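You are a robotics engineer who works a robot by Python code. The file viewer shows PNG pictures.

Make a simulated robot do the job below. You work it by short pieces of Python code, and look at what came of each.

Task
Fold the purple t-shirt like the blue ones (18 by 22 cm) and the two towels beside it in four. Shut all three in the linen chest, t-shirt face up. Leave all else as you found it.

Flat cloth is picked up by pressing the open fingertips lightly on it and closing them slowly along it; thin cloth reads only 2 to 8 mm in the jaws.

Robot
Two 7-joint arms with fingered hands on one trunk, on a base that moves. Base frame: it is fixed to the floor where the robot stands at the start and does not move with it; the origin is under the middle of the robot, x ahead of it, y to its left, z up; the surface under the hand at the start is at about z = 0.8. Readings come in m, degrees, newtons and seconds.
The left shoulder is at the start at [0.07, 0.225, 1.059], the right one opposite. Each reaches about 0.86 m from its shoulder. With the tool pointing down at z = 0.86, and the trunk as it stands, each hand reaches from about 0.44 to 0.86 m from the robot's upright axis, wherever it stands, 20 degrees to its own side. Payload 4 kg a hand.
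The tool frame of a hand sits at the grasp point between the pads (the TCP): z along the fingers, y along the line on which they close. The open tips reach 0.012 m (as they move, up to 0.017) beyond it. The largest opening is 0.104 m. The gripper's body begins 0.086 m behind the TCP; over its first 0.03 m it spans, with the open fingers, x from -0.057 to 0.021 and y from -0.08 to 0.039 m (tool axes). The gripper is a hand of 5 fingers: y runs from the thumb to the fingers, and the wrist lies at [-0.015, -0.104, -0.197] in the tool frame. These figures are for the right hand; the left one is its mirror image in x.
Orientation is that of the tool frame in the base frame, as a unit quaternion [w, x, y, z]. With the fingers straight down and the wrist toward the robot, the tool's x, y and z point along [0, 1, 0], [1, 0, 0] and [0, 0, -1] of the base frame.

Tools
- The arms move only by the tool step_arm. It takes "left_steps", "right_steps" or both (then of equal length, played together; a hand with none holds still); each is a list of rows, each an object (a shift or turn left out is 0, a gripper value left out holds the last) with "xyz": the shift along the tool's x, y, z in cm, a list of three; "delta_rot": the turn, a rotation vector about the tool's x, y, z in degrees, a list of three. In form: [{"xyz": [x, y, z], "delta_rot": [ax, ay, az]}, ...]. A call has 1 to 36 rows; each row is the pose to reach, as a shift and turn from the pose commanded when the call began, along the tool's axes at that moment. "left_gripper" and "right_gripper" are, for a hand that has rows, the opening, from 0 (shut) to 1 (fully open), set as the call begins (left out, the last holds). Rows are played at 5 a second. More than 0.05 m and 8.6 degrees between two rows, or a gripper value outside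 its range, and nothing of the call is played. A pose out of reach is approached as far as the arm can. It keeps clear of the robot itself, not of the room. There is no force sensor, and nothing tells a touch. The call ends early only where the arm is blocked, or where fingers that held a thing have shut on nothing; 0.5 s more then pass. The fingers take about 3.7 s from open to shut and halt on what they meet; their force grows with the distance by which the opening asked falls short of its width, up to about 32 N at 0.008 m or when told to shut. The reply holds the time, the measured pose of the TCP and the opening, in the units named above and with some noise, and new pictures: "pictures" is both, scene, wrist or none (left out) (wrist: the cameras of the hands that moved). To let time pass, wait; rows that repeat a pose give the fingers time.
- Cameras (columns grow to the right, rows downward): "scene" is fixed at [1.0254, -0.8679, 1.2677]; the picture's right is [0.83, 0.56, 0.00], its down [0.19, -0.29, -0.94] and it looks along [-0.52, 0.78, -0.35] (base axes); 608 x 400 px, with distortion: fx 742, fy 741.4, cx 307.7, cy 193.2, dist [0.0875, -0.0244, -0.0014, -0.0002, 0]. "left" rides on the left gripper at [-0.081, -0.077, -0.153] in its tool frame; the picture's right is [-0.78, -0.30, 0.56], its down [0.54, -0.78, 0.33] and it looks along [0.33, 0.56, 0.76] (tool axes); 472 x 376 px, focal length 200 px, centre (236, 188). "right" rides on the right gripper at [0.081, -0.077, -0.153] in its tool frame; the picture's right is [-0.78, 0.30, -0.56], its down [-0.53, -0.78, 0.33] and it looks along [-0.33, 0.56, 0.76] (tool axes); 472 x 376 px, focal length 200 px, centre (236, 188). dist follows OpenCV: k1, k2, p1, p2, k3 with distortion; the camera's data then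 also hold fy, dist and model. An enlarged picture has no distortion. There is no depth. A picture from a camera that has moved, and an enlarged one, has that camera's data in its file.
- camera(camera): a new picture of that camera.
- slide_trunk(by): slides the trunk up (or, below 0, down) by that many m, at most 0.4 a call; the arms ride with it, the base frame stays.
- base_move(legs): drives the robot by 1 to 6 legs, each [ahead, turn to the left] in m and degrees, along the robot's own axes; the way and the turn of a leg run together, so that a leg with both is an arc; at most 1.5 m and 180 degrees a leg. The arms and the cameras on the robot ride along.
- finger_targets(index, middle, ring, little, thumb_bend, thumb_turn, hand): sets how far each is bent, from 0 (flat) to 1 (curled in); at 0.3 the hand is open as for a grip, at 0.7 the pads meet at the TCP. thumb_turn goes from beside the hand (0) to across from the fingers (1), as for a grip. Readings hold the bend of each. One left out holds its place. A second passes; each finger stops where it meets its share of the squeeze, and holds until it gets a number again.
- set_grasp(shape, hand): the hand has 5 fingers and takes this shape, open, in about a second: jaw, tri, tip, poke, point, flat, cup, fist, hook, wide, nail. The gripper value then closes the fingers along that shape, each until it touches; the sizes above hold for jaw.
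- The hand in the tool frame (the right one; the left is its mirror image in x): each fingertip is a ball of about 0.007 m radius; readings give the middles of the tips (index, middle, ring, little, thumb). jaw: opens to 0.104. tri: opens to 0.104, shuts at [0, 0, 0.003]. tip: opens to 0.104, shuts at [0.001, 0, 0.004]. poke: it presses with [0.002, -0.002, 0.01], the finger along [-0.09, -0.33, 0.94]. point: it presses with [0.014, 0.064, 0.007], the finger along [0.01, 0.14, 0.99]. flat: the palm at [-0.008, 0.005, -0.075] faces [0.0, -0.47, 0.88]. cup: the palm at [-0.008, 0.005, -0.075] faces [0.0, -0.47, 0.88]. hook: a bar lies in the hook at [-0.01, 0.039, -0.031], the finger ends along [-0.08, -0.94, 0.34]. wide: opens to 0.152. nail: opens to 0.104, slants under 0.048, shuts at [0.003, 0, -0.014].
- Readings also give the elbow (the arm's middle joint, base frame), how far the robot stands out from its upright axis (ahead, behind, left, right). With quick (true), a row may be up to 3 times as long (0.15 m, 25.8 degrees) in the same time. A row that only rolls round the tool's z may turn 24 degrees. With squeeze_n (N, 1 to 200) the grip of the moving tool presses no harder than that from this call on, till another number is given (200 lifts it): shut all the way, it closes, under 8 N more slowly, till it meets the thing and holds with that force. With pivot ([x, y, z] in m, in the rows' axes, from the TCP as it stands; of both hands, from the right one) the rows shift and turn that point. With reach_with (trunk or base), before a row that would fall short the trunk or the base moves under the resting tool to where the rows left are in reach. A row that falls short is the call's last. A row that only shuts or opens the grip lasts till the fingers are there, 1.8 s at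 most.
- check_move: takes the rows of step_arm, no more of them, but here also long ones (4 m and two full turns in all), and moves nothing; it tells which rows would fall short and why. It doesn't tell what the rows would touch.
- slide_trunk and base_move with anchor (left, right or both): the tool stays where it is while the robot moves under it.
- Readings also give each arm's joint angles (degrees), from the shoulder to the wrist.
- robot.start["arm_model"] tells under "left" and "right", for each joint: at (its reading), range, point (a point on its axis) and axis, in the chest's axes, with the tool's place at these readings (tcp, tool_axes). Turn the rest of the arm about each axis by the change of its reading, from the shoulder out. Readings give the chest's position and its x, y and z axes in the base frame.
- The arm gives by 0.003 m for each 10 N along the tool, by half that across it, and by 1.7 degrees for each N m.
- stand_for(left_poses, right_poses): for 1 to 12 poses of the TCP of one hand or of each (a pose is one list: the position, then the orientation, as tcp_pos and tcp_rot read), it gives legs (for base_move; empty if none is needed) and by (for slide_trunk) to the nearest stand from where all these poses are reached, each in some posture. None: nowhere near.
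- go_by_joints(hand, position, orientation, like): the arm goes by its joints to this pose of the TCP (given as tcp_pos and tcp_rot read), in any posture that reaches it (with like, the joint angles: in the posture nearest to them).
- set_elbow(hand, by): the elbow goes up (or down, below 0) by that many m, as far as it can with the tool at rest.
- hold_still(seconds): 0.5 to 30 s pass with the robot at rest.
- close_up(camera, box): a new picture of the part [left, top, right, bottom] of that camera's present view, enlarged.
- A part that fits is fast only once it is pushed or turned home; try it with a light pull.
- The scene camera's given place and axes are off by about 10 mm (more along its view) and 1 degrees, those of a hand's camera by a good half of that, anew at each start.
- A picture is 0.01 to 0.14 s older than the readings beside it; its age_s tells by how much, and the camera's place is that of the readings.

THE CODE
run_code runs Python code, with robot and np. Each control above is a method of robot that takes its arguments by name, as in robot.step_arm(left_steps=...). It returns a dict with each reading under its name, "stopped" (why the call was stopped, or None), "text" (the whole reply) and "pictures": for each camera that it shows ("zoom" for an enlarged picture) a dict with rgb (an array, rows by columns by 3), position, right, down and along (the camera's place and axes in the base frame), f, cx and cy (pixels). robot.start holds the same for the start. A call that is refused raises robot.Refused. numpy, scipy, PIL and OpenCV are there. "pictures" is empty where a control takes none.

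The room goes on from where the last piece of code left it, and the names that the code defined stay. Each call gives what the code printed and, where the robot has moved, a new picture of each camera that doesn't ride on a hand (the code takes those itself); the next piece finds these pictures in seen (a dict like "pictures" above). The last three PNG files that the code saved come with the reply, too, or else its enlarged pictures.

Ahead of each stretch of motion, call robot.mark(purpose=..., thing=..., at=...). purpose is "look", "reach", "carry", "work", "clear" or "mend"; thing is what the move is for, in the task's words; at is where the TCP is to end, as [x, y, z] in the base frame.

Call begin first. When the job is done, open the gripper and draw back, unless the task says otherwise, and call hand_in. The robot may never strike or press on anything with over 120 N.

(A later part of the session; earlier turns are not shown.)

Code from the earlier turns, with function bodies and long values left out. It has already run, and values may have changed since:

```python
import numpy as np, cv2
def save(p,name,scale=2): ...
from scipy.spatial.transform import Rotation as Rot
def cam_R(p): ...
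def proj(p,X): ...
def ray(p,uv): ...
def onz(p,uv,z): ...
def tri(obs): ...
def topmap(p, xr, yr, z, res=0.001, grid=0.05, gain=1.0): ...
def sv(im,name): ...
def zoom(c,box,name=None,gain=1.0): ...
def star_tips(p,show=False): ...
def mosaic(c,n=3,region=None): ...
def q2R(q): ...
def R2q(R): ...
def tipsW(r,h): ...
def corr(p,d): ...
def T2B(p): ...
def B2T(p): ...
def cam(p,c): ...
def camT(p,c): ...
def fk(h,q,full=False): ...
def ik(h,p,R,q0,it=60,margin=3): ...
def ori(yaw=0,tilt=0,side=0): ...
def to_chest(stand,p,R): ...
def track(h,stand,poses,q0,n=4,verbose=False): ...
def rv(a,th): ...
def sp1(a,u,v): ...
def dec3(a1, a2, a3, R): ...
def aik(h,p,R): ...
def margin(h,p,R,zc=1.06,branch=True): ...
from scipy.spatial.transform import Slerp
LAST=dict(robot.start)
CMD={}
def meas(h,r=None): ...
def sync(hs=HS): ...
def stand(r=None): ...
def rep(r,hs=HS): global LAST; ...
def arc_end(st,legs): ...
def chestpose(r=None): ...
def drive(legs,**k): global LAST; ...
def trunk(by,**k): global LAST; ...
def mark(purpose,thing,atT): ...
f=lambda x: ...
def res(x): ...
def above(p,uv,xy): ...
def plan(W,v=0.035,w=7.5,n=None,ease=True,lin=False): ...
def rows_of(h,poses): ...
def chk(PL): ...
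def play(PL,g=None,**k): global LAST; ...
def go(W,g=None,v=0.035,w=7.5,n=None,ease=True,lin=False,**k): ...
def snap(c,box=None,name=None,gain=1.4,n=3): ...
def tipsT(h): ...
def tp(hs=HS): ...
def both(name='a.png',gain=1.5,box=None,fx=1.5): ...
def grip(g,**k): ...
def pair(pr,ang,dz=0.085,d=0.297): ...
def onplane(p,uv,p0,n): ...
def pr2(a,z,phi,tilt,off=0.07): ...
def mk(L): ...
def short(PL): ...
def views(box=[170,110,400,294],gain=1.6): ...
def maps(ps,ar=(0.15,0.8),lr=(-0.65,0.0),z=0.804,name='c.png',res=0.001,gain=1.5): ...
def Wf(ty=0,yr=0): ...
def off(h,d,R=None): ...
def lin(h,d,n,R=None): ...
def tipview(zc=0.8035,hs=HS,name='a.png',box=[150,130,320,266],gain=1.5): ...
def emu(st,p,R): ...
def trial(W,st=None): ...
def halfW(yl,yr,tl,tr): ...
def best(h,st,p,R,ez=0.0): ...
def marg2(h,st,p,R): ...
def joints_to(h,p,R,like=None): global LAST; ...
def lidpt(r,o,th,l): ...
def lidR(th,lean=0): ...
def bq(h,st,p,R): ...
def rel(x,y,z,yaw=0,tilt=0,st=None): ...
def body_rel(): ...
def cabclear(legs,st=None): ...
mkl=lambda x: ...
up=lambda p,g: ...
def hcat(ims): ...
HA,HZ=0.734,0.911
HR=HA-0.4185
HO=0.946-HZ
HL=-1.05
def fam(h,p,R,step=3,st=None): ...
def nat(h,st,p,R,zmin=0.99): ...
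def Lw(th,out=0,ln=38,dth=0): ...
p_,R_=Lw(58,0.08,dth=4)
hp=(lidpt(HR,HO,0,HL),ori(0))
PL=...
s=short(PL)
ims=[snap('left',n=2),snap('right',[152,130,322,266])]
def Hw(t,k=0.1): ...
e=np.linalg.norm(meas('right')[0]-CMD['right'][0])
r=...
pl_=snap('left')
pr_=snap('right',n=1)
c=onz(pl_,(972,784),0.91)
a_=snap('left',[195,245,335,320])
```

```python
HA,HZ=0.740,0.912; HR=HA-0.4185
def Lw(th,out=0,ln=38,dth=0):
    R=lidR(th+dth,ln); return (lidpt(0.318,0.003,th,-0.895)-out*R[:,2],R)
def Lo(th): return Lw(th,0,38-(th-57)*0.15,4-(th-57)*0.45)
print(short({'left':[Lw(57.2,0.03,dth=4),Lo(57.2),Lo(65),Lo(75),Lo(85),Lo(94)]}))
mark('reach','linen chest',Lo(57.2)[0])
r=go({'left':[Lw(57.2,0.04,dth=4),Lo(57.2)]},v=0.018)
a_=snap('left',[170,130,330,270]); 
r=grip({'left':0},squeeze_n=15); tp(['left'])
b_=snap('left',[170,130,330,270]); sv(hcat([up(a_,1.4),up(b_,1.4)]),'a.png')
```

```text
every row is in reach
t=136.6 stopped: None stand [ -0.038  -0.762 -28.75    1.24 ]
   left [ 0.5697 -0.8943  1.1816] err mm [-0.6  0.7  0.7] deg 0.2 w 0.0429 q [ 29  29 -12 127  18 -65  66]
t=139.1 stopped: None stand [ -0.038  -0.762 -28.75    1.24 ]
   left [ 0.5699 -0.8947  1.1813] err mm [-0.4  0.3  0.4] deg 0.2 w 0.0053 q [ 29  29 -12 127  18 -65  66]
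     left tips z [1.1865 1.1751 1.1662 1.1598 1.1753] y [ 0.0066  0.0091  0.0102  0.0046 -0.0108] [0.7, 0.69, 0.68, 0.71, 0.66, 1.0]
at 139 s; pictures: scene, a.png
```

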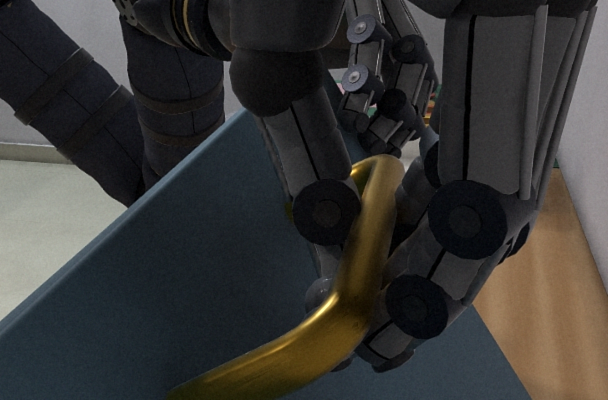

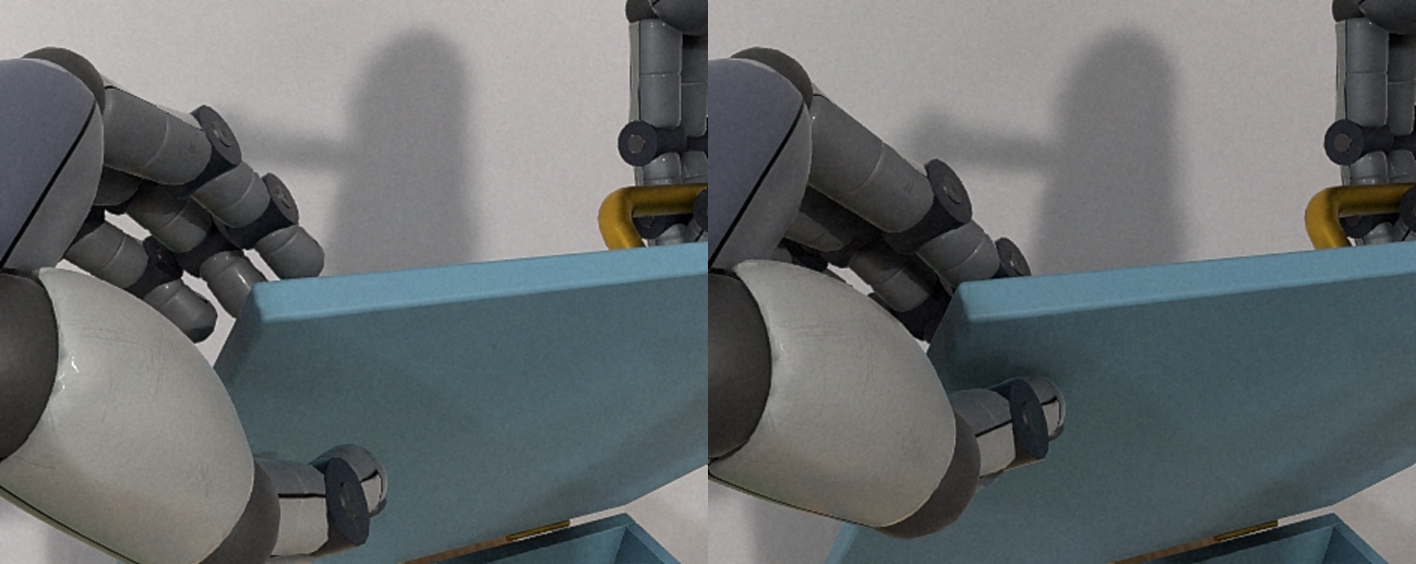

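```python
mark('clear','linen chest',[0.38,-1.03,1.15])
pR=meas('right')[0]
r=play({'right':lin('right',pR-CMD['right'][0]+[0.004,0,0],4)},{'right':0.2}); tp(['right'])
W={'right':[([0.598,-1.05,1.225],ori(0,0)),([0.57,-1.05,1.26],ori(0,5)),([0.48,-1.04,1.25],ori(0,5)),([0.38,-1.0,1.15],ori(0,0))]}
PL=plan(W,v=0.03); s=short(PL); print(s)
if s.startswith('every'):
    r=play(PL)
    mark('work','linen chest',Lo(94)[0])
    r=go({'left':[Lo(t) for t in (65,75,85,93)]},v=0.02,w=5); tp(['left'])
    pr_=snap('right'); sv(np.clip(pr_['rgb']*1.5,0,255).astype(np.uint8),'b.png'); pl_=snap('left',n=1); sv(up(pl_,1.4),'a.png')
```

```text
t=141.2 stopped: None stand [ -0.04   -0.761 -28.744   1.24 ]
   right [ 0.5991 -1.05    1.1853] err mm [-0.1  0.2 -0.3] deg 0.2 w 0.0194 q [103  -5 -83  33  86 -73  11]
     right tips z [1.1795 1.1796 1.1832 1.1956 1.1839] y [ 0.017   0.0174  0.0181  0.0196 -0.0183] [0.62, 0.63, 0.62, 0.62, 0.63, 1.0]
every row is in reach
t=144.0 stopped: None stand [ -0.04   -0.761 -28.75    1.24 ]
   right [ 0.3796 -0.9996  1.1509] err mm [-0.4  0.4  0.9] deg 0.2 w 0.0194 q [106  31 -87 115  75 -74  60]
t=147.4 stopped: None stand [ -0.04   -0.761 -28.75    1.24 ]
   left [ 0.7586 -0.894   1.2309] err mm [-1.1  1.   1.5] deg 0.3 w 0.0034 q [ 60  27 -11  76  45 -63  51]
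     left tips z [1.2367 1.2203 1.2102 1.2028 1.2285] y [ 0.0094  0.0072  0.0067  0.0042 -0.0116] [0.68, 0.7, 0.71, 0.71, 0.67, 1.0]
at 147 s; pictures: scene, b.png, a.png
```

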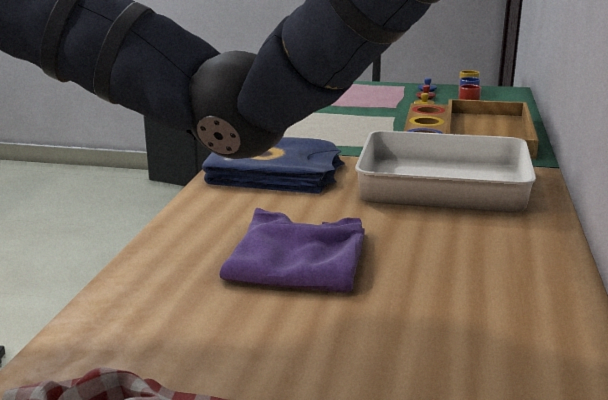

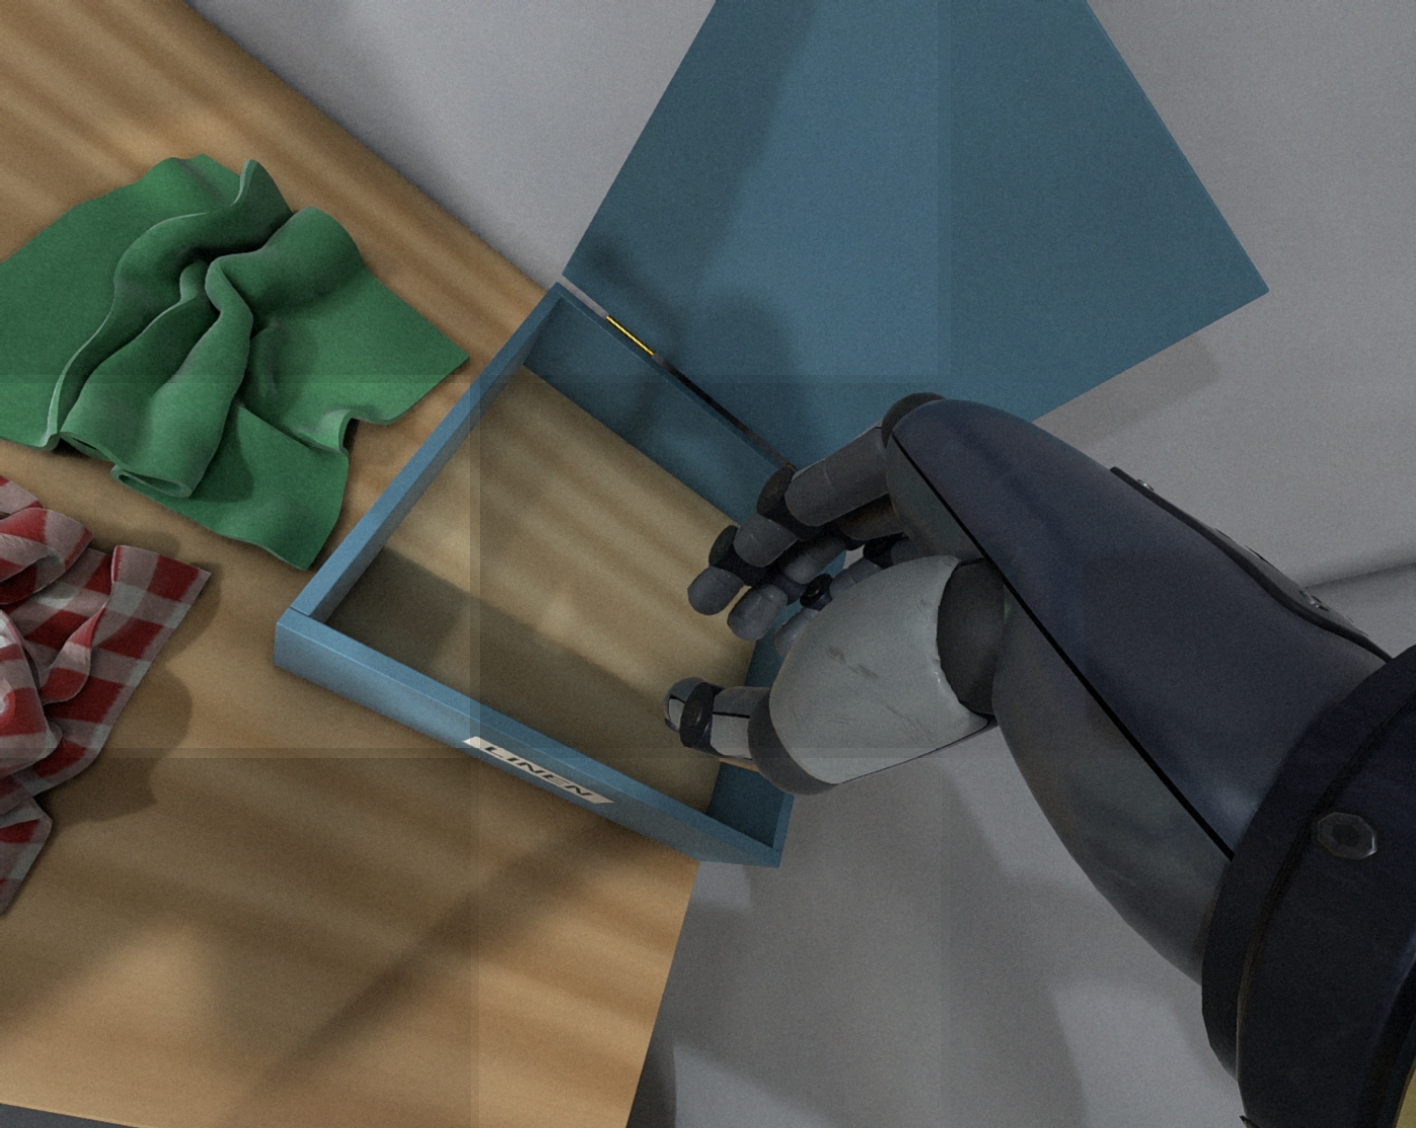

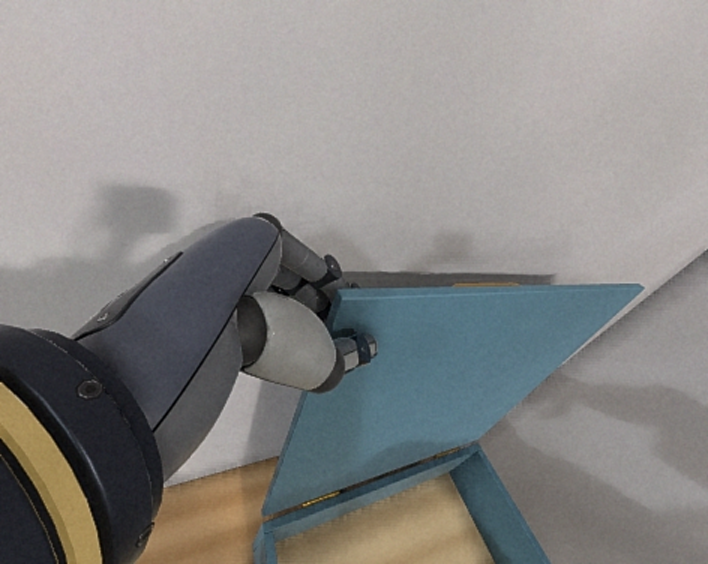

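```python
r=go({'left':[Lo(96)]},n=3); tp(['left'])
r=grip({'left':0.27},squeeze_n=200); tp(['left'])
pr_=snap('right',n=2); pl_=snap('left',[170,130,400,314]); sv(hcat([up(pl_,1.4),np.clip(pr_['rgb'][:564,300:]*1.5,0,255).astype(np.uint8)]),'a.png')
def lid_angle(p,uv,l):
    X=onplane(p,uv,[0,l,0],[0,1,0]); return X.round(3),np.degrees(np.arctan2(X[2]-HZ,HA-X[0]))
```

```text
t=148.8 stopped: None stand [ -0.04   -0.761 -28.75    1.24 ]
   left [ 0.7755 -0.8942  1.2296] err mm [-0.8  0.8  1.7] deg 0.2 w 0.003 q [ 63  26 -11  70  46 -62  49]
     left tips z [1.2341 1.2194 1.2085 1.201  1.2275] y [ 0.0089  0.0062  0.0067  0.0042 -0.0116] [0.68, 0.7, 0.71, 0.71, 0.67, 1.0]
t=150.6 stopped: None stand [ -0.041  -0.761 -28.75    1.24 ]
   left [ 0.7752 -0.8945  1.2287] err mm [-1.   0.5  0.8] deg 0.2 w 0.0289 q [ 63  26 -11  70  46 -62  48]
     left tips z [1.2342 1.2204 1.2094 1.2035 1.224 ] y [ 0.023   0.0211  0.0209  0.0241 -0.0226] [0.59, 0.6, 0.6, 0.59, 0.59, 1.0]
at 151 s; pictures: scene, a.png
```

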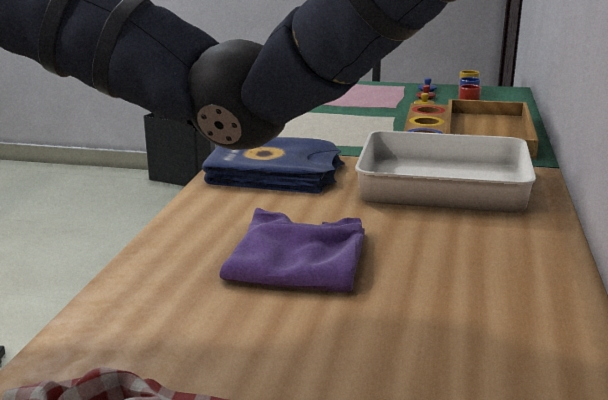

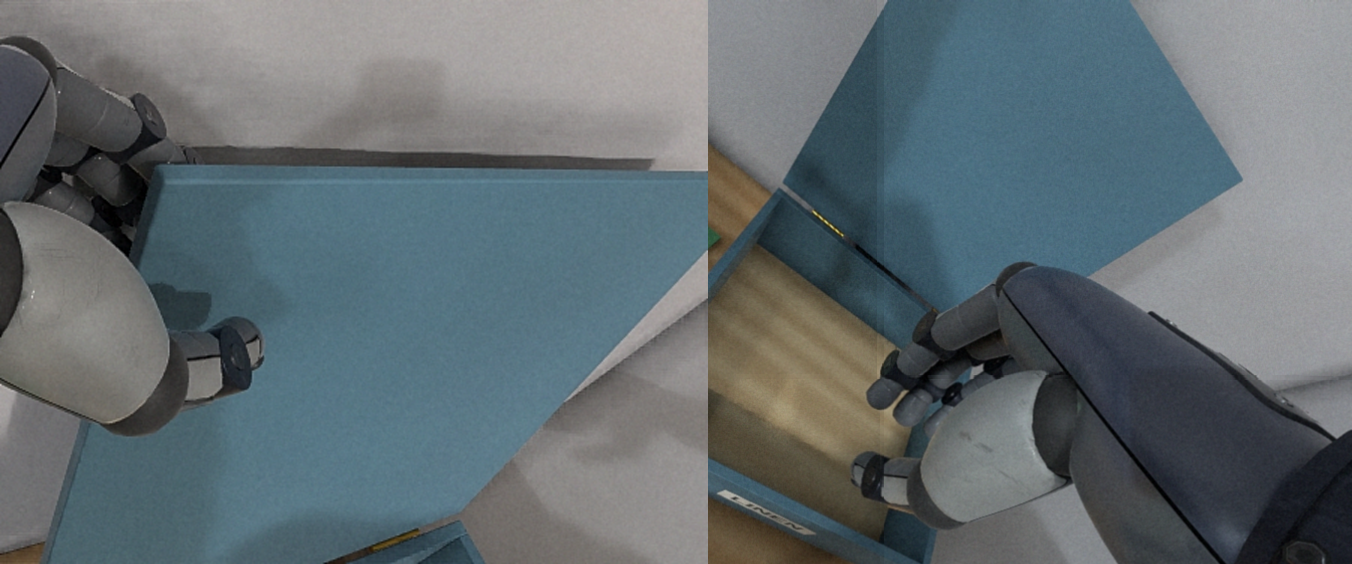

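```python
print(lid_angle(pr_,(834,180),-1.242))
p0,R0_=CMD['left']; p1=p0+[-0.003,0.05,0.015]
mark('clear','linen chest',p1+[-0.1,0.05,0])
e=rel(0.55,0.21,1.10,-85,0)
sl=Slerp([0,1],Rot.from_matrix([R0_,e[1]]))
pr0=CMD['right']; er=rel(0.47,-0.2,1.15,15,0)
PL=plan({'left':[(p1,R0_),(p1+[-0.07,0.03,-0.01],sl(0.2).as_matrix()),e],'right':[pr0,(0.7*pr0[0]+0.3*er[0],pr0[1]),er]},v=0.035,w=8); s=short(PL); print(len(PL['left']),s)
if s.startswith('every'):
    r=play(PL); print(B2T(LAST['left_elbow']),B2T(LAST['right_elbow']))
    pr_=snap('right',n=2); sv(np.clip(pr_['rgb']*1.5,0,255).astype(np.uint8),'b.png')
    mark('reach','purple t-shirt',[0.412,-0.368,0.83])
    r=drive([[0,25-stand()[2]]])
    pl_=snap('left'); ps_=snap('scene'); maps([pl_,ps_],ar=(0.25,0.6),lr=(-0.62,-0.08),z=0.815,res=0.0008)
```

```text
(array([ 0.786, -1.242,  1.258]), np.float64(97.58984820913464))
18 every row is in reach
t=155.3 stopped: None stand [ -0.041  -0.761 -28.75    1.24 ]
   left [ 0.5416 -0.841   1.1009] err mm [-1.   0.3  0.9] deg 0.4 w 0.0293 q [  62   38  -32   86   91 -101  -46]
   right [ 0.2753 -1.1612  1.1516] err mm [0.  1.1 1.6] deg 0.2 w 0.0194 q [107  63 -87 127  79 -76  52]
[ 0.43571477 -0.54625511  1.129     ] [-0.08471152 -1.31818093  1.29      ]
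t=158.5 stopped: None stand [-0.041 -0.76  25.871  1.24 ]
   left [ 0.362  -0.332   1.1005] err mm [0. 0. 0.] deg 0.0 w 0.0293 q [  62   38  -32   86   91 -101  -46]
   right [ 0.4685 -0.7349  1.1509] err mm [0. 0. 0.] deg 0.0 w 0.0194 q [107  63 -87 127  79 -76  52]
at 158 s; pictures: scene, b.png, c.png
```

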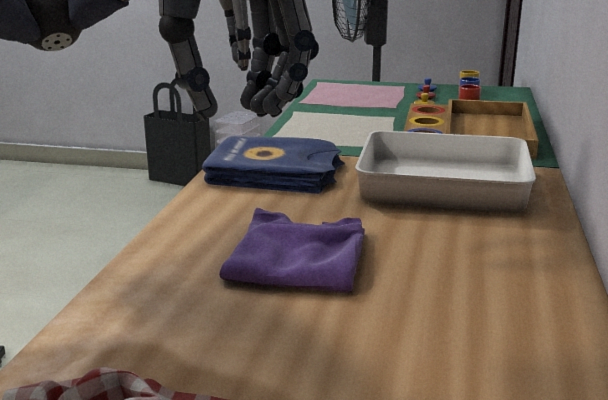

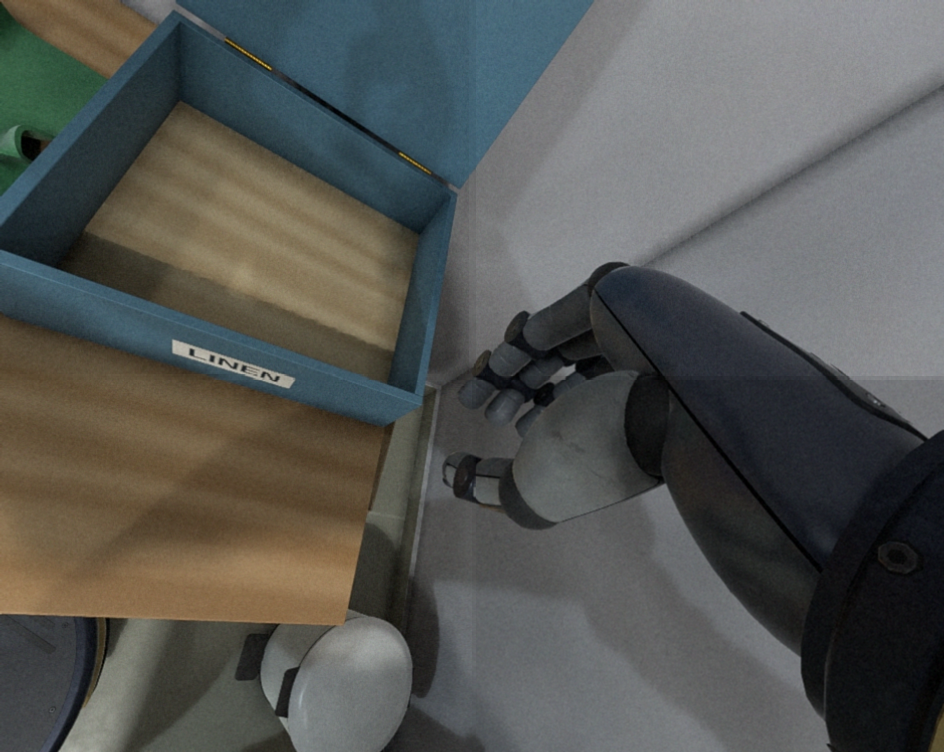

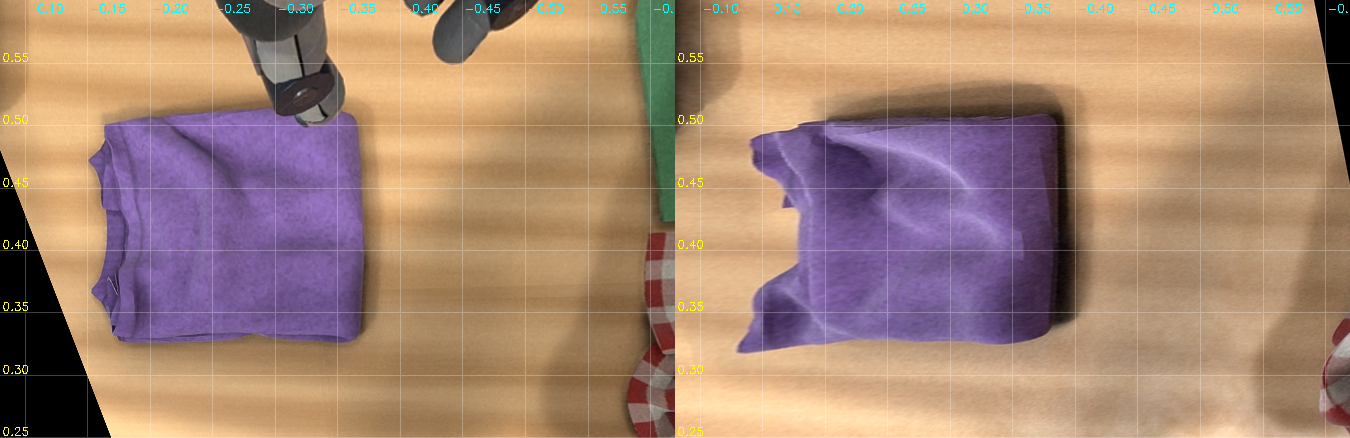

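```python
RG=ori(-90,-40); G0=np.array([0.413,-0.3635,0.8295])
W={'left':[([0.405,-0.375,0.93],ori(-85,-32)),(G0+[0,-0.008,0.025],RG),(G0,RG)]}
PL=plan(W,v=0.03,w=7); s=short(PL); print(len(PL['left']),s)
if s.startswith('every'):
    r=play(PL,{'left':0.42}); tp(['left']); print(tipsT('left').round(4),B2T(LAST['left_elbow']))
    a_=snap('left',[150,120,340,272]); zs_=snap('scene',[200,200,400,330]); sv(hcat([up(a_,1.5),np.clip(zs_['rgb']*1.6,0,255).astype(np.uint8)]),'a.png')
```

```text
12 every row is in reach
t=161.4 stopped: None stand [-0.041 -0.761 25.863  1.24 ]
   left [ 0.4137 -0.3637  0.8297] err mm [ 0.7 -0.2  0.2] deg 0.1 w 0.0441 q [ 56  18 -67  68  54 -89 -72]
     left tips z [0.8078 0.8089 0.8107 0.8185 0.8467] y [ 0.0292  0.0293  0.0289  0.0323 -0.0306] [0.53, 0.54, 0.54, 0.53, 0.54, 1.0]
[[ 0.407  -0.3834  0.8078]
 [ 0.4251 -0.3845  0.8089]
 [ 0.4404 -0.3855  0.8107]
 [ 0.4566 -0.3965  0.8185]
 [ 0.4129 -0.338   0.8467]] [ 0.12950324 -0.33135164  1.071     ]
at 161 s; pictures: scene, a.png
```

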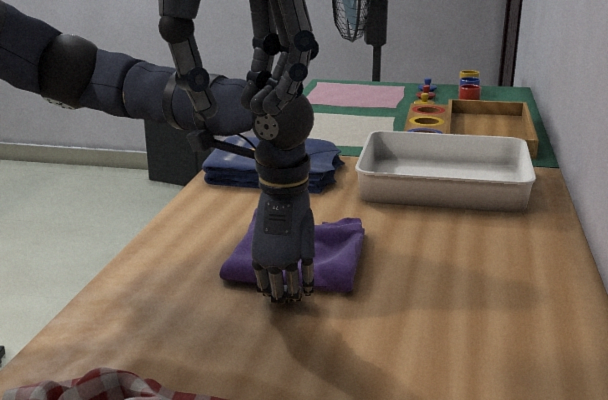

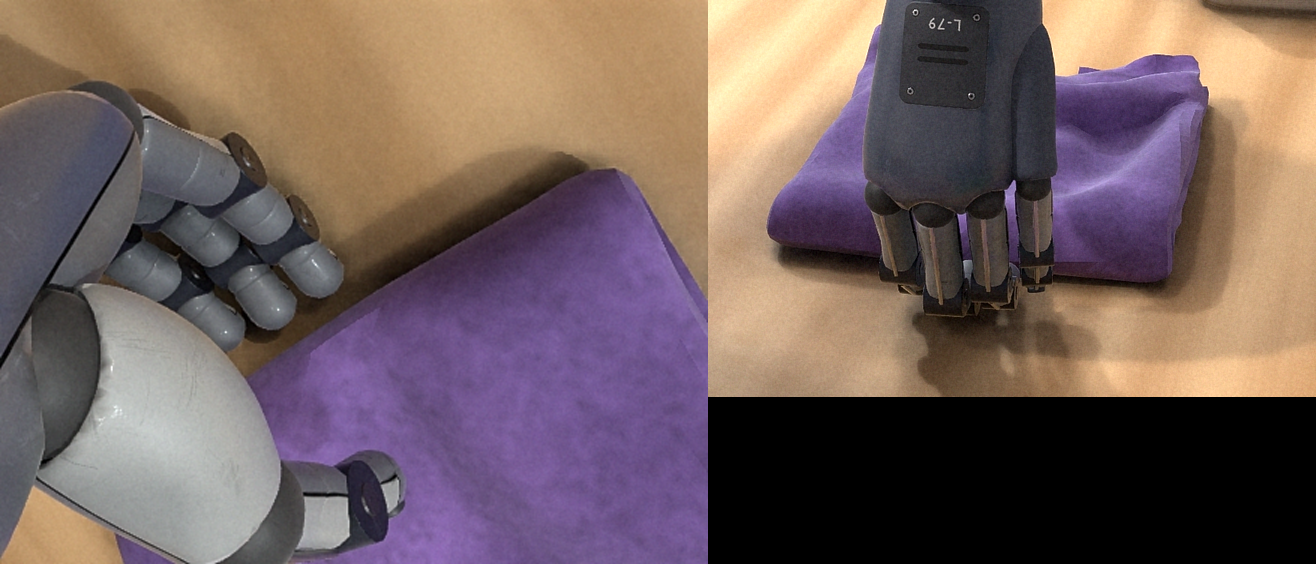

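```python
mark('carry','purple t-shirt',[0.50,-1.137,0.86])
G1=np.array([0.413,-0.345,0.817])
rows=[(G0+np.array([0,(G1-G0)[1]*u**1.3,(G1-G0)[2]*u]),RG) for u in np.linspace(1/8,1,8)]+[(G1,RG)]*2
r=play({'left':rows},{'left':0}); tp(['left'])
a_=snap('left',[150,120,340,272])
r=go({'left':[([0.413,-0.335,0.89],ori(-90,-22))]},v=0.02,w=5); tp(['left'])
b_=snap('left',[150,100,440,332]); sv(hcat([up(a_,1.5),up(b_,1.5)]),'a.png')
zs_=snap('scene',[170,150,430,330]); sv(cv2.resize(np.clip(zs_['rgb']*1.7,0,255).astype(np.uint8),None,fx=2,fy=2,interpolation=cv2.INTER_CUBIC),'b.png')
```

```text
t=163.8 stopped: None stand [-0.041 -0.761 25.863  1.24 ]
   left [ 0.4135 -0.3452  0.8173] err mm [ 0.5 -0.2  0.3] deg 0.1 w 0.0 q [ 56  19 -67  65  54 -86 -75]
     left tips z [0.8101 0.8105 0.8173 0.8252 0.821 ] y [ 0.0054  0.0033 -0.0001  0.0025 -0.0122] [0.7, 0.7, 0.72, 0.72, 0.7, 1.0]
t=165.6 stopped: None stand [-0.041 -0.761 25.863  1.24 ]
   left [ 0.4138 -0.3349  0.8904] err mm [0.8 0.1 0.4] deg 0.4 w 0.0 q [ 60  23 -55  64  71 -94 -84]
     left tips z [0.8837 0.8847 0.8903 0.9008 0.889 ] y [ 0.0071  0.0026 -0.0001  0.0025 -0.0069] [0.67, 0.71, 0.72, 0.72, 0.7, 1.0]
at 166 s; pictures: scene, a.png, b.png
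```

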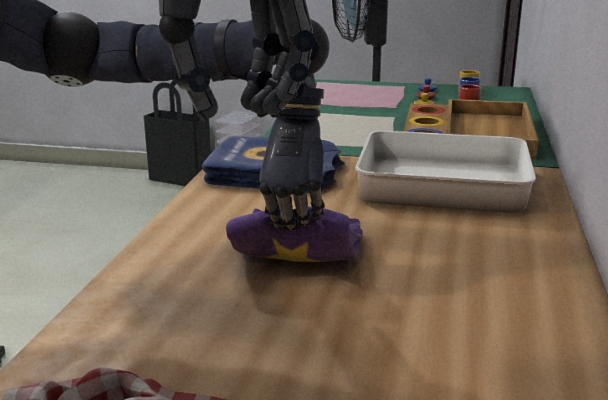

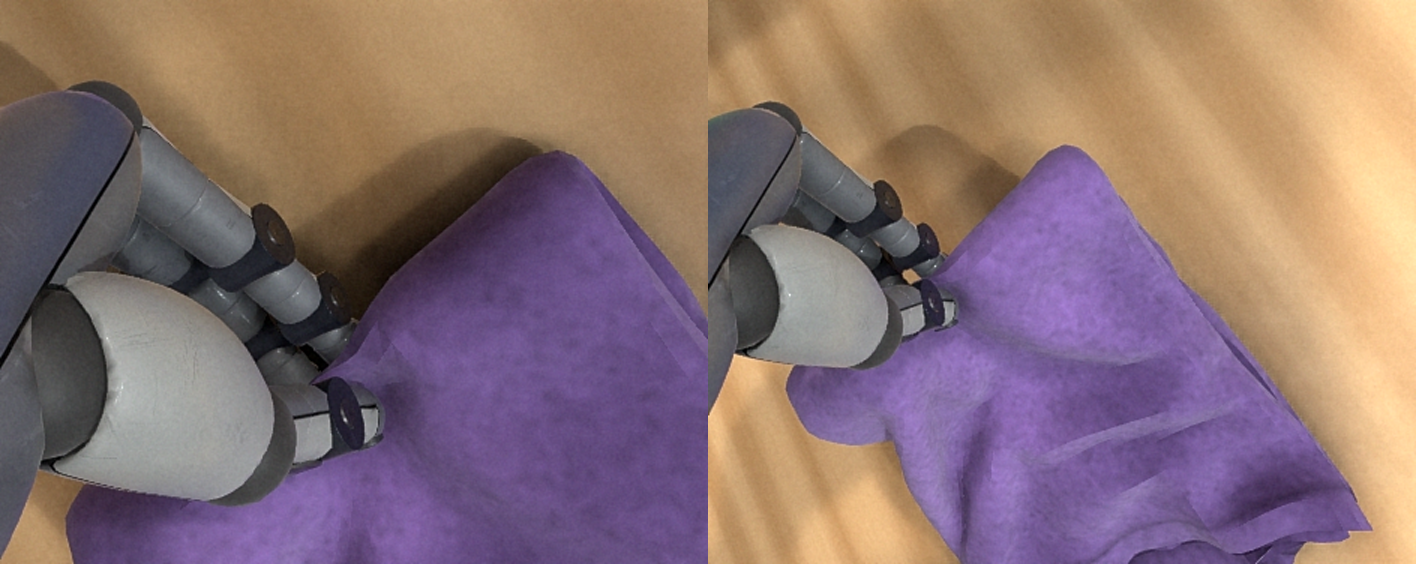

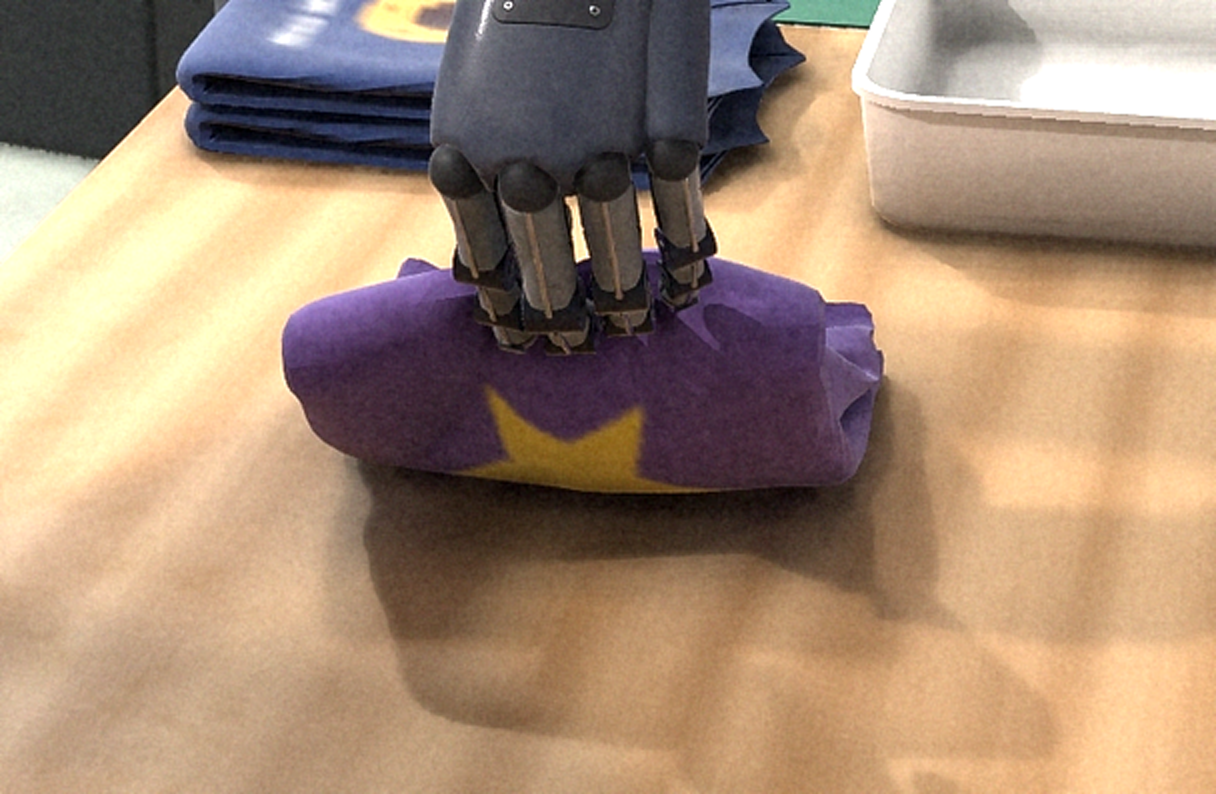

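```python
W={'left':[([0.413,-0.29,0.98],ori(-88,5)),([0.42,-0.27,1.06],ori(-80,22)),([0.43,-0.31,1.17],ori(-50,28))]}
PL=plan(W,v=0.022,w=5); s=short(PL); print(len(PL['left']),s)
if s.startswith('every'):
    r=play(PL); print(B2T(LAST['left_elbow']))
    ps_=snap('scene',None,'b.png',1.5); pr_=snap('right',n=2); pl_=snap('left',n=1); sv(hcat([up(pl_,1.5),np.clip(pr_['rgb'][:564,:700]*1.7,0,255).astype(np.uint8)]),'a.png')
```

```text
17 every row is in reach
t=169.6 stopped: None stand [-0.041 -0.761 25.863  1.24 ]
   left [ 0.4299 -0.3102  1.1706] err mm [-0.1 -0.2  0.6] deg 0.2 w 0.0 q [ 64  36 -26  70 104 -86 -51]
[ 0.06964553 -0.24827303  1.14      ]
at 171 s; pictures: scene, b.png, a.png
```

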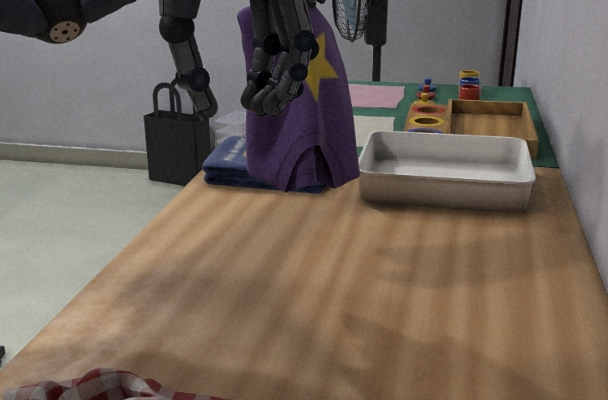

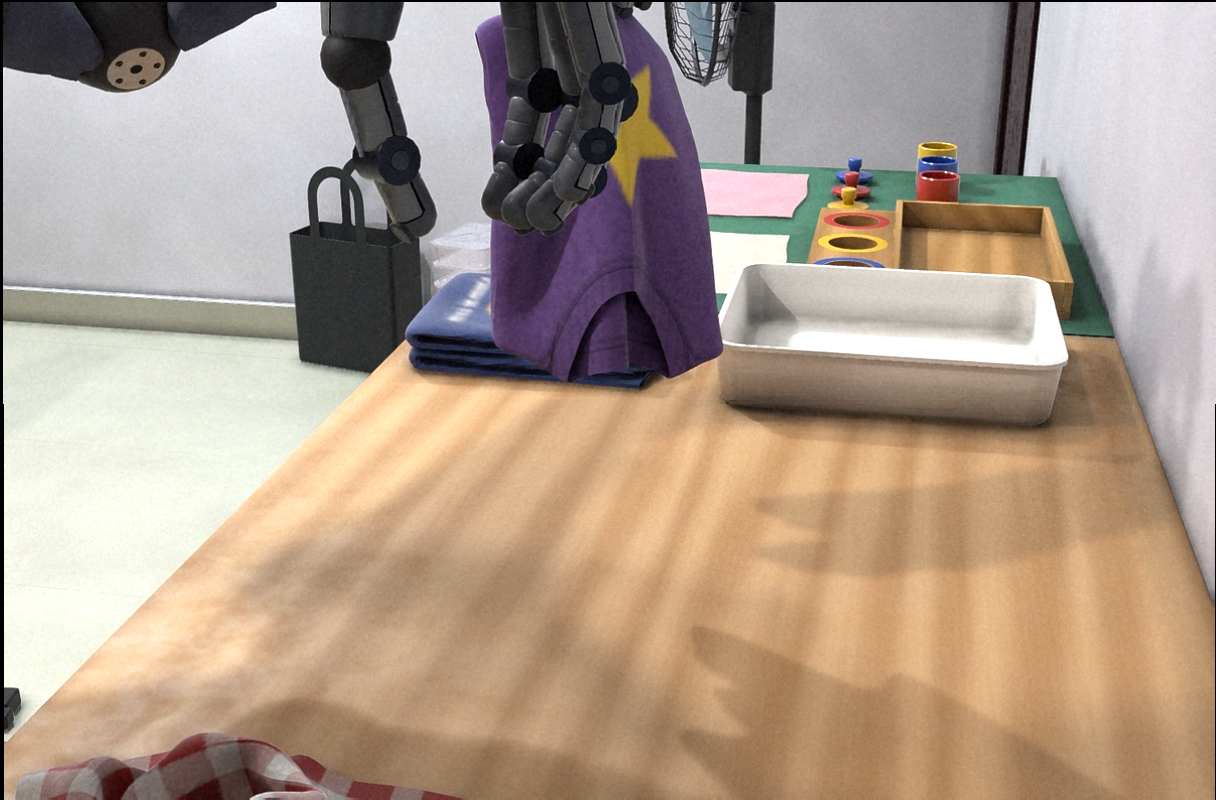

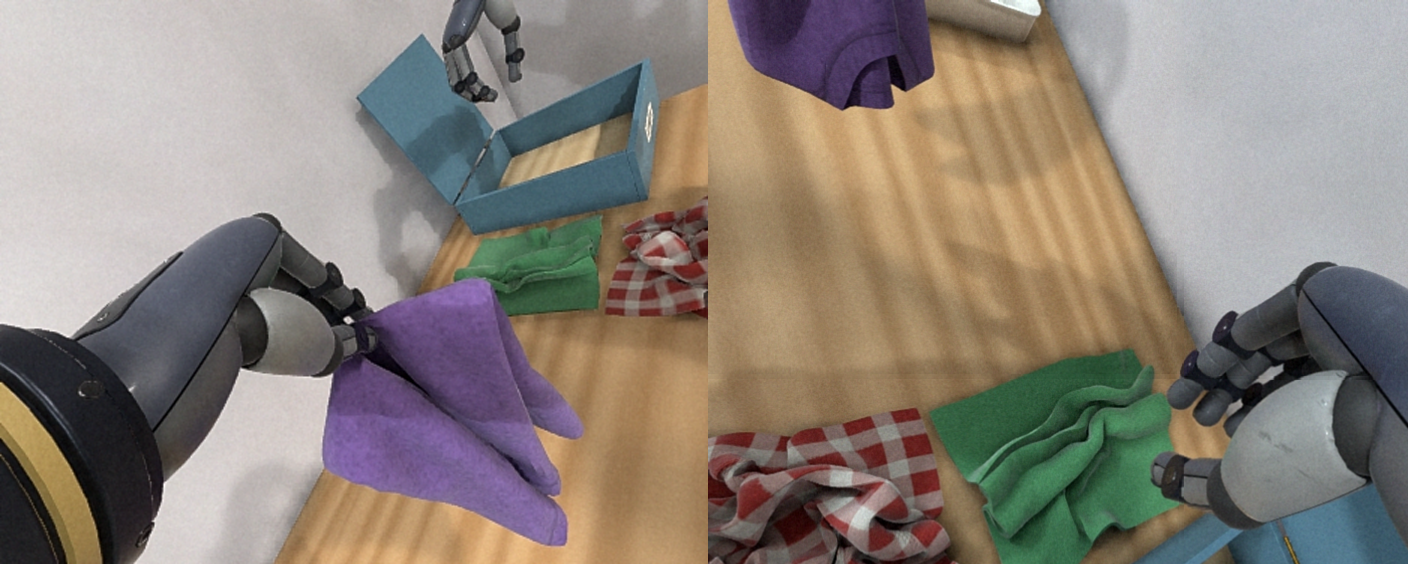

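```python
print([onplane(ps_,uv,CMD['left'][0],[np.cos(np.radians(-50)),np.sin(np.radians(-50)),0]).round(3) for uv in [(568,380),(668,376),(497,345),(721,352)]])
mark('mend','purple t-shirt',[0.44,-0.355,0.83])
r=drive([[0,40-stand()[2]]])
W={'left':[rel(0.48,0.08,1.12,-25,22),rel(0.435,0.02,1.05,0,15),rel(0.46,0.02,1.005,0,10),rel(0.55,0.02,0.92,0,-5),rel(0.625,0.02,0.835,0,-16)]}
PL=plan(W,v=0.022,w=5); s=short(PL); print(len(PL['left']),s)
```

```text
[array([ 0.41 , -0.327,  0.927]), array([ 0.469, -0.278,  0.915]), array([ 0.371, -0.359,  0.96 ]), array([ 0.501, -0.25 ,  0.926])]
t=172.4 stopped: None stand [-4.0000e-02 -7.6100e-01  4.0238e+01  1.2400e+00]
   left [ 0.3043 -0.2086  1.1701] err mm [0. 0. 0.] deg 0.0 w 0.0 q [ 64  36 -26  71 104 -85 -50]
   right [ 0.4471 -0.61    1.1503] err mm [0. 0. 0.] deg 0.0 w 0.0194 q [107  63 -87 127  79 -76  52]
31 every row is in reach
at 172 s; pictures: scene
```

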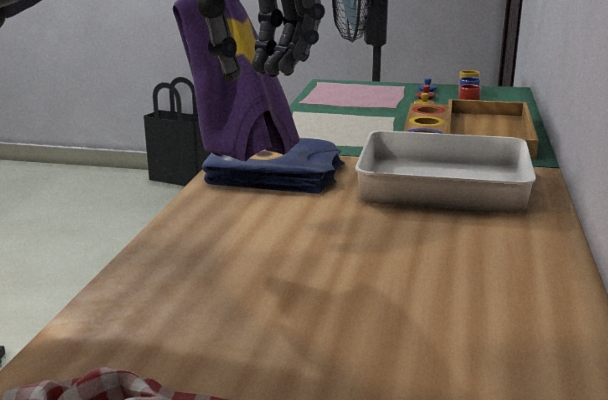

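```python
W={'left':[rel(0.48,0.08,1.13,-25,22),rel(0.43,0.02,1.065,0,15),rel(0.455,0.02,1.02,0,10),rel(0.545,0.02,0.93,0,-5),rel(0.63,0.02,0.832,0,-16)]}
PL=plan(W,v=0.022,w=5); s=short(PL); print(len(PL['left']),s)
if s.startswith('every'):
    r=play(PL); print(B2T(LAST['left_elbow']))
    ps_=snap('scene'); zs_=snap('scene',[100,190,400,390]); sv(cv2.resize(np.clip(zs_['rgb']*1.7,0,255).astype(np.uint8),None,fx=2,fy=2,interpolation=cv2.INTER_CUBIC),'b.png')
    pr_=snap('right'); pl_=snap('left'); maps([pr_,pl_],ar=(0.15,0.6),lr=(-0.65,-0.15),z=0.82,res=0.0008)
```

```text
32 every row is in reach
t=182.6 stopped: None stand [-0.041 -0.761 40.23   1.24 ]
   left [ 0.4278 -0.3386  0.8322] err mm [-0.3  0.6  0.2] deg 0.3 w 0.0 q [ 65   8 -81  58  50 -68  54]
[ 0.07810336 -0.32747193  1.106     ]
at 186 s; pictures: scene, b.png, c.png
```

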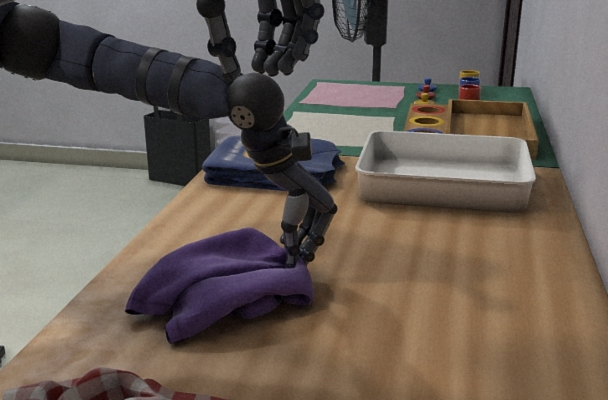

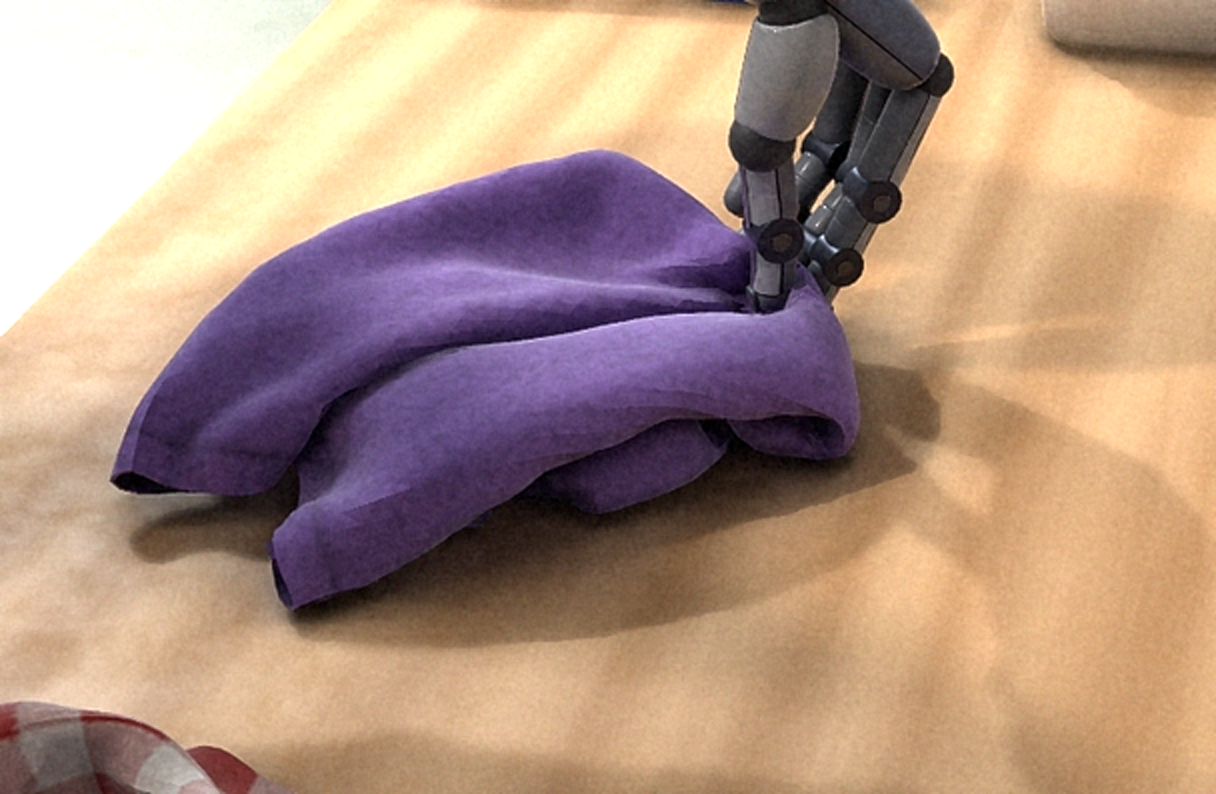

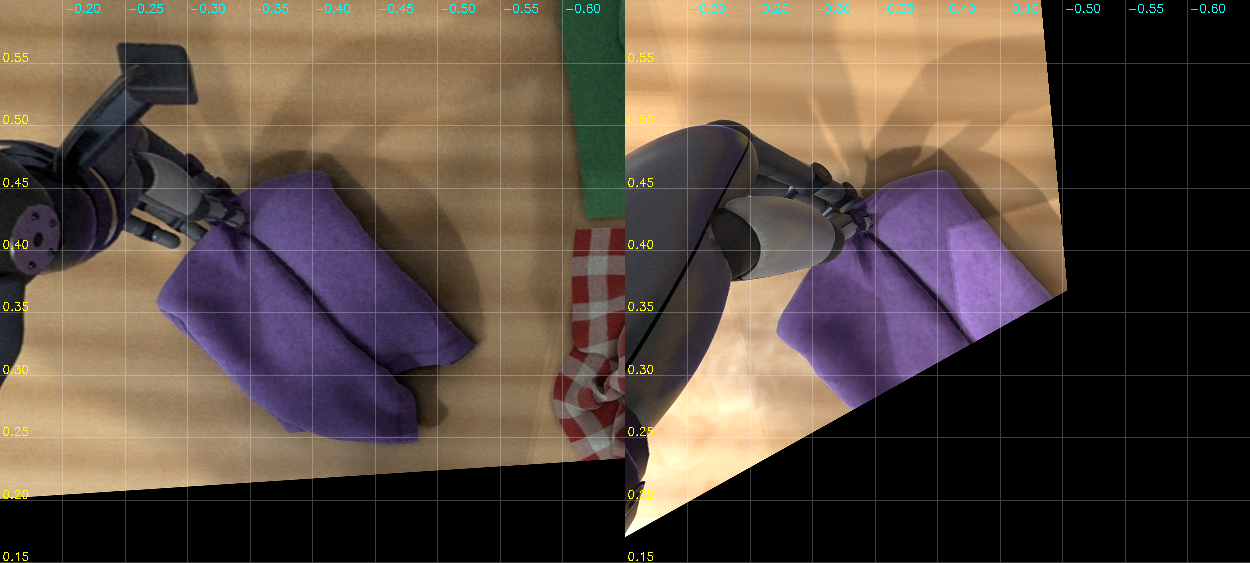

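```python
mark('mend','purple t-shirt',rel(0.60,0.10,0.95)[0])
p0=CMD['left'][0]; fw=rel(1,0,0)[0]-rel(0,0,0)[0]
r=play({'left':lin('left',fw*0.006+[0,0,0.004],5)},{'left':0.4})
W={'left':[off('left',fw*0.004+[0,0,0.05]),rel(0.58,0.13,0.97,-22,-10)],'right':[rel(0.49,-0.19,1.10,15,0),rel(0.57,-0.13,0.97,22,-10)]}
PL=plan(W,v=0.03,w=6); s=short(PL); print(len(PL['left']),s)
if s.startswith('every'):
    r=play(PL,{'right':0.4})
    ps_=snap('scene'); zs_=snap('scene',[100,190,400,390]); sv(cv2.resize(np.clip(zs_['rgb']*1.7,0,255).astype(np.uint8),None,fx=2,fy=2,interpolation=cv2.INTER_CUBIC),'b.png')
    pr_=snap('right'); pl_=snap('left'); maps([pl_,pr_],ar=(0.15,0.6),lr=(-0.65,-0.15),z=0.82,res=0.0008)
    sv(np.clip(np.hstack([pl_['rgb'][::2,::2],pr_['rgb'][::2,::2]])*1.6,0,255).astype(np.uint8),'a.png')
```

```text
t=187.8 stopped: None stand [-0.041 -0.761 40.225  1.24 ]
   left [ 0.4325 -0.334   0.8358] err mm [-0.1  1.3 -0.2] deg 0.3 w 0.0422 q [ 66   8 -81  56  50 -68  52]
10 every row is in reach
t=190.3 stopped: None stand [-0.041 -0.761 40.225  1.24 ]
   left [ 0.3175 -0.2865  0.9699] err mm [-0.7  0.5 -0.1] deg 0.3 w 0.0422 q [ 72  38 -75  96  61 -72  35]
   right [ 0.478  -0.4912  0.9704] err mm [-0.5  0.7  0.4] deg 0.3 w 0.0395 q [ 89  40 -98  98  69 -60  43]
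at 190 s; pictures: scene, b.png, c.png, a.png
```

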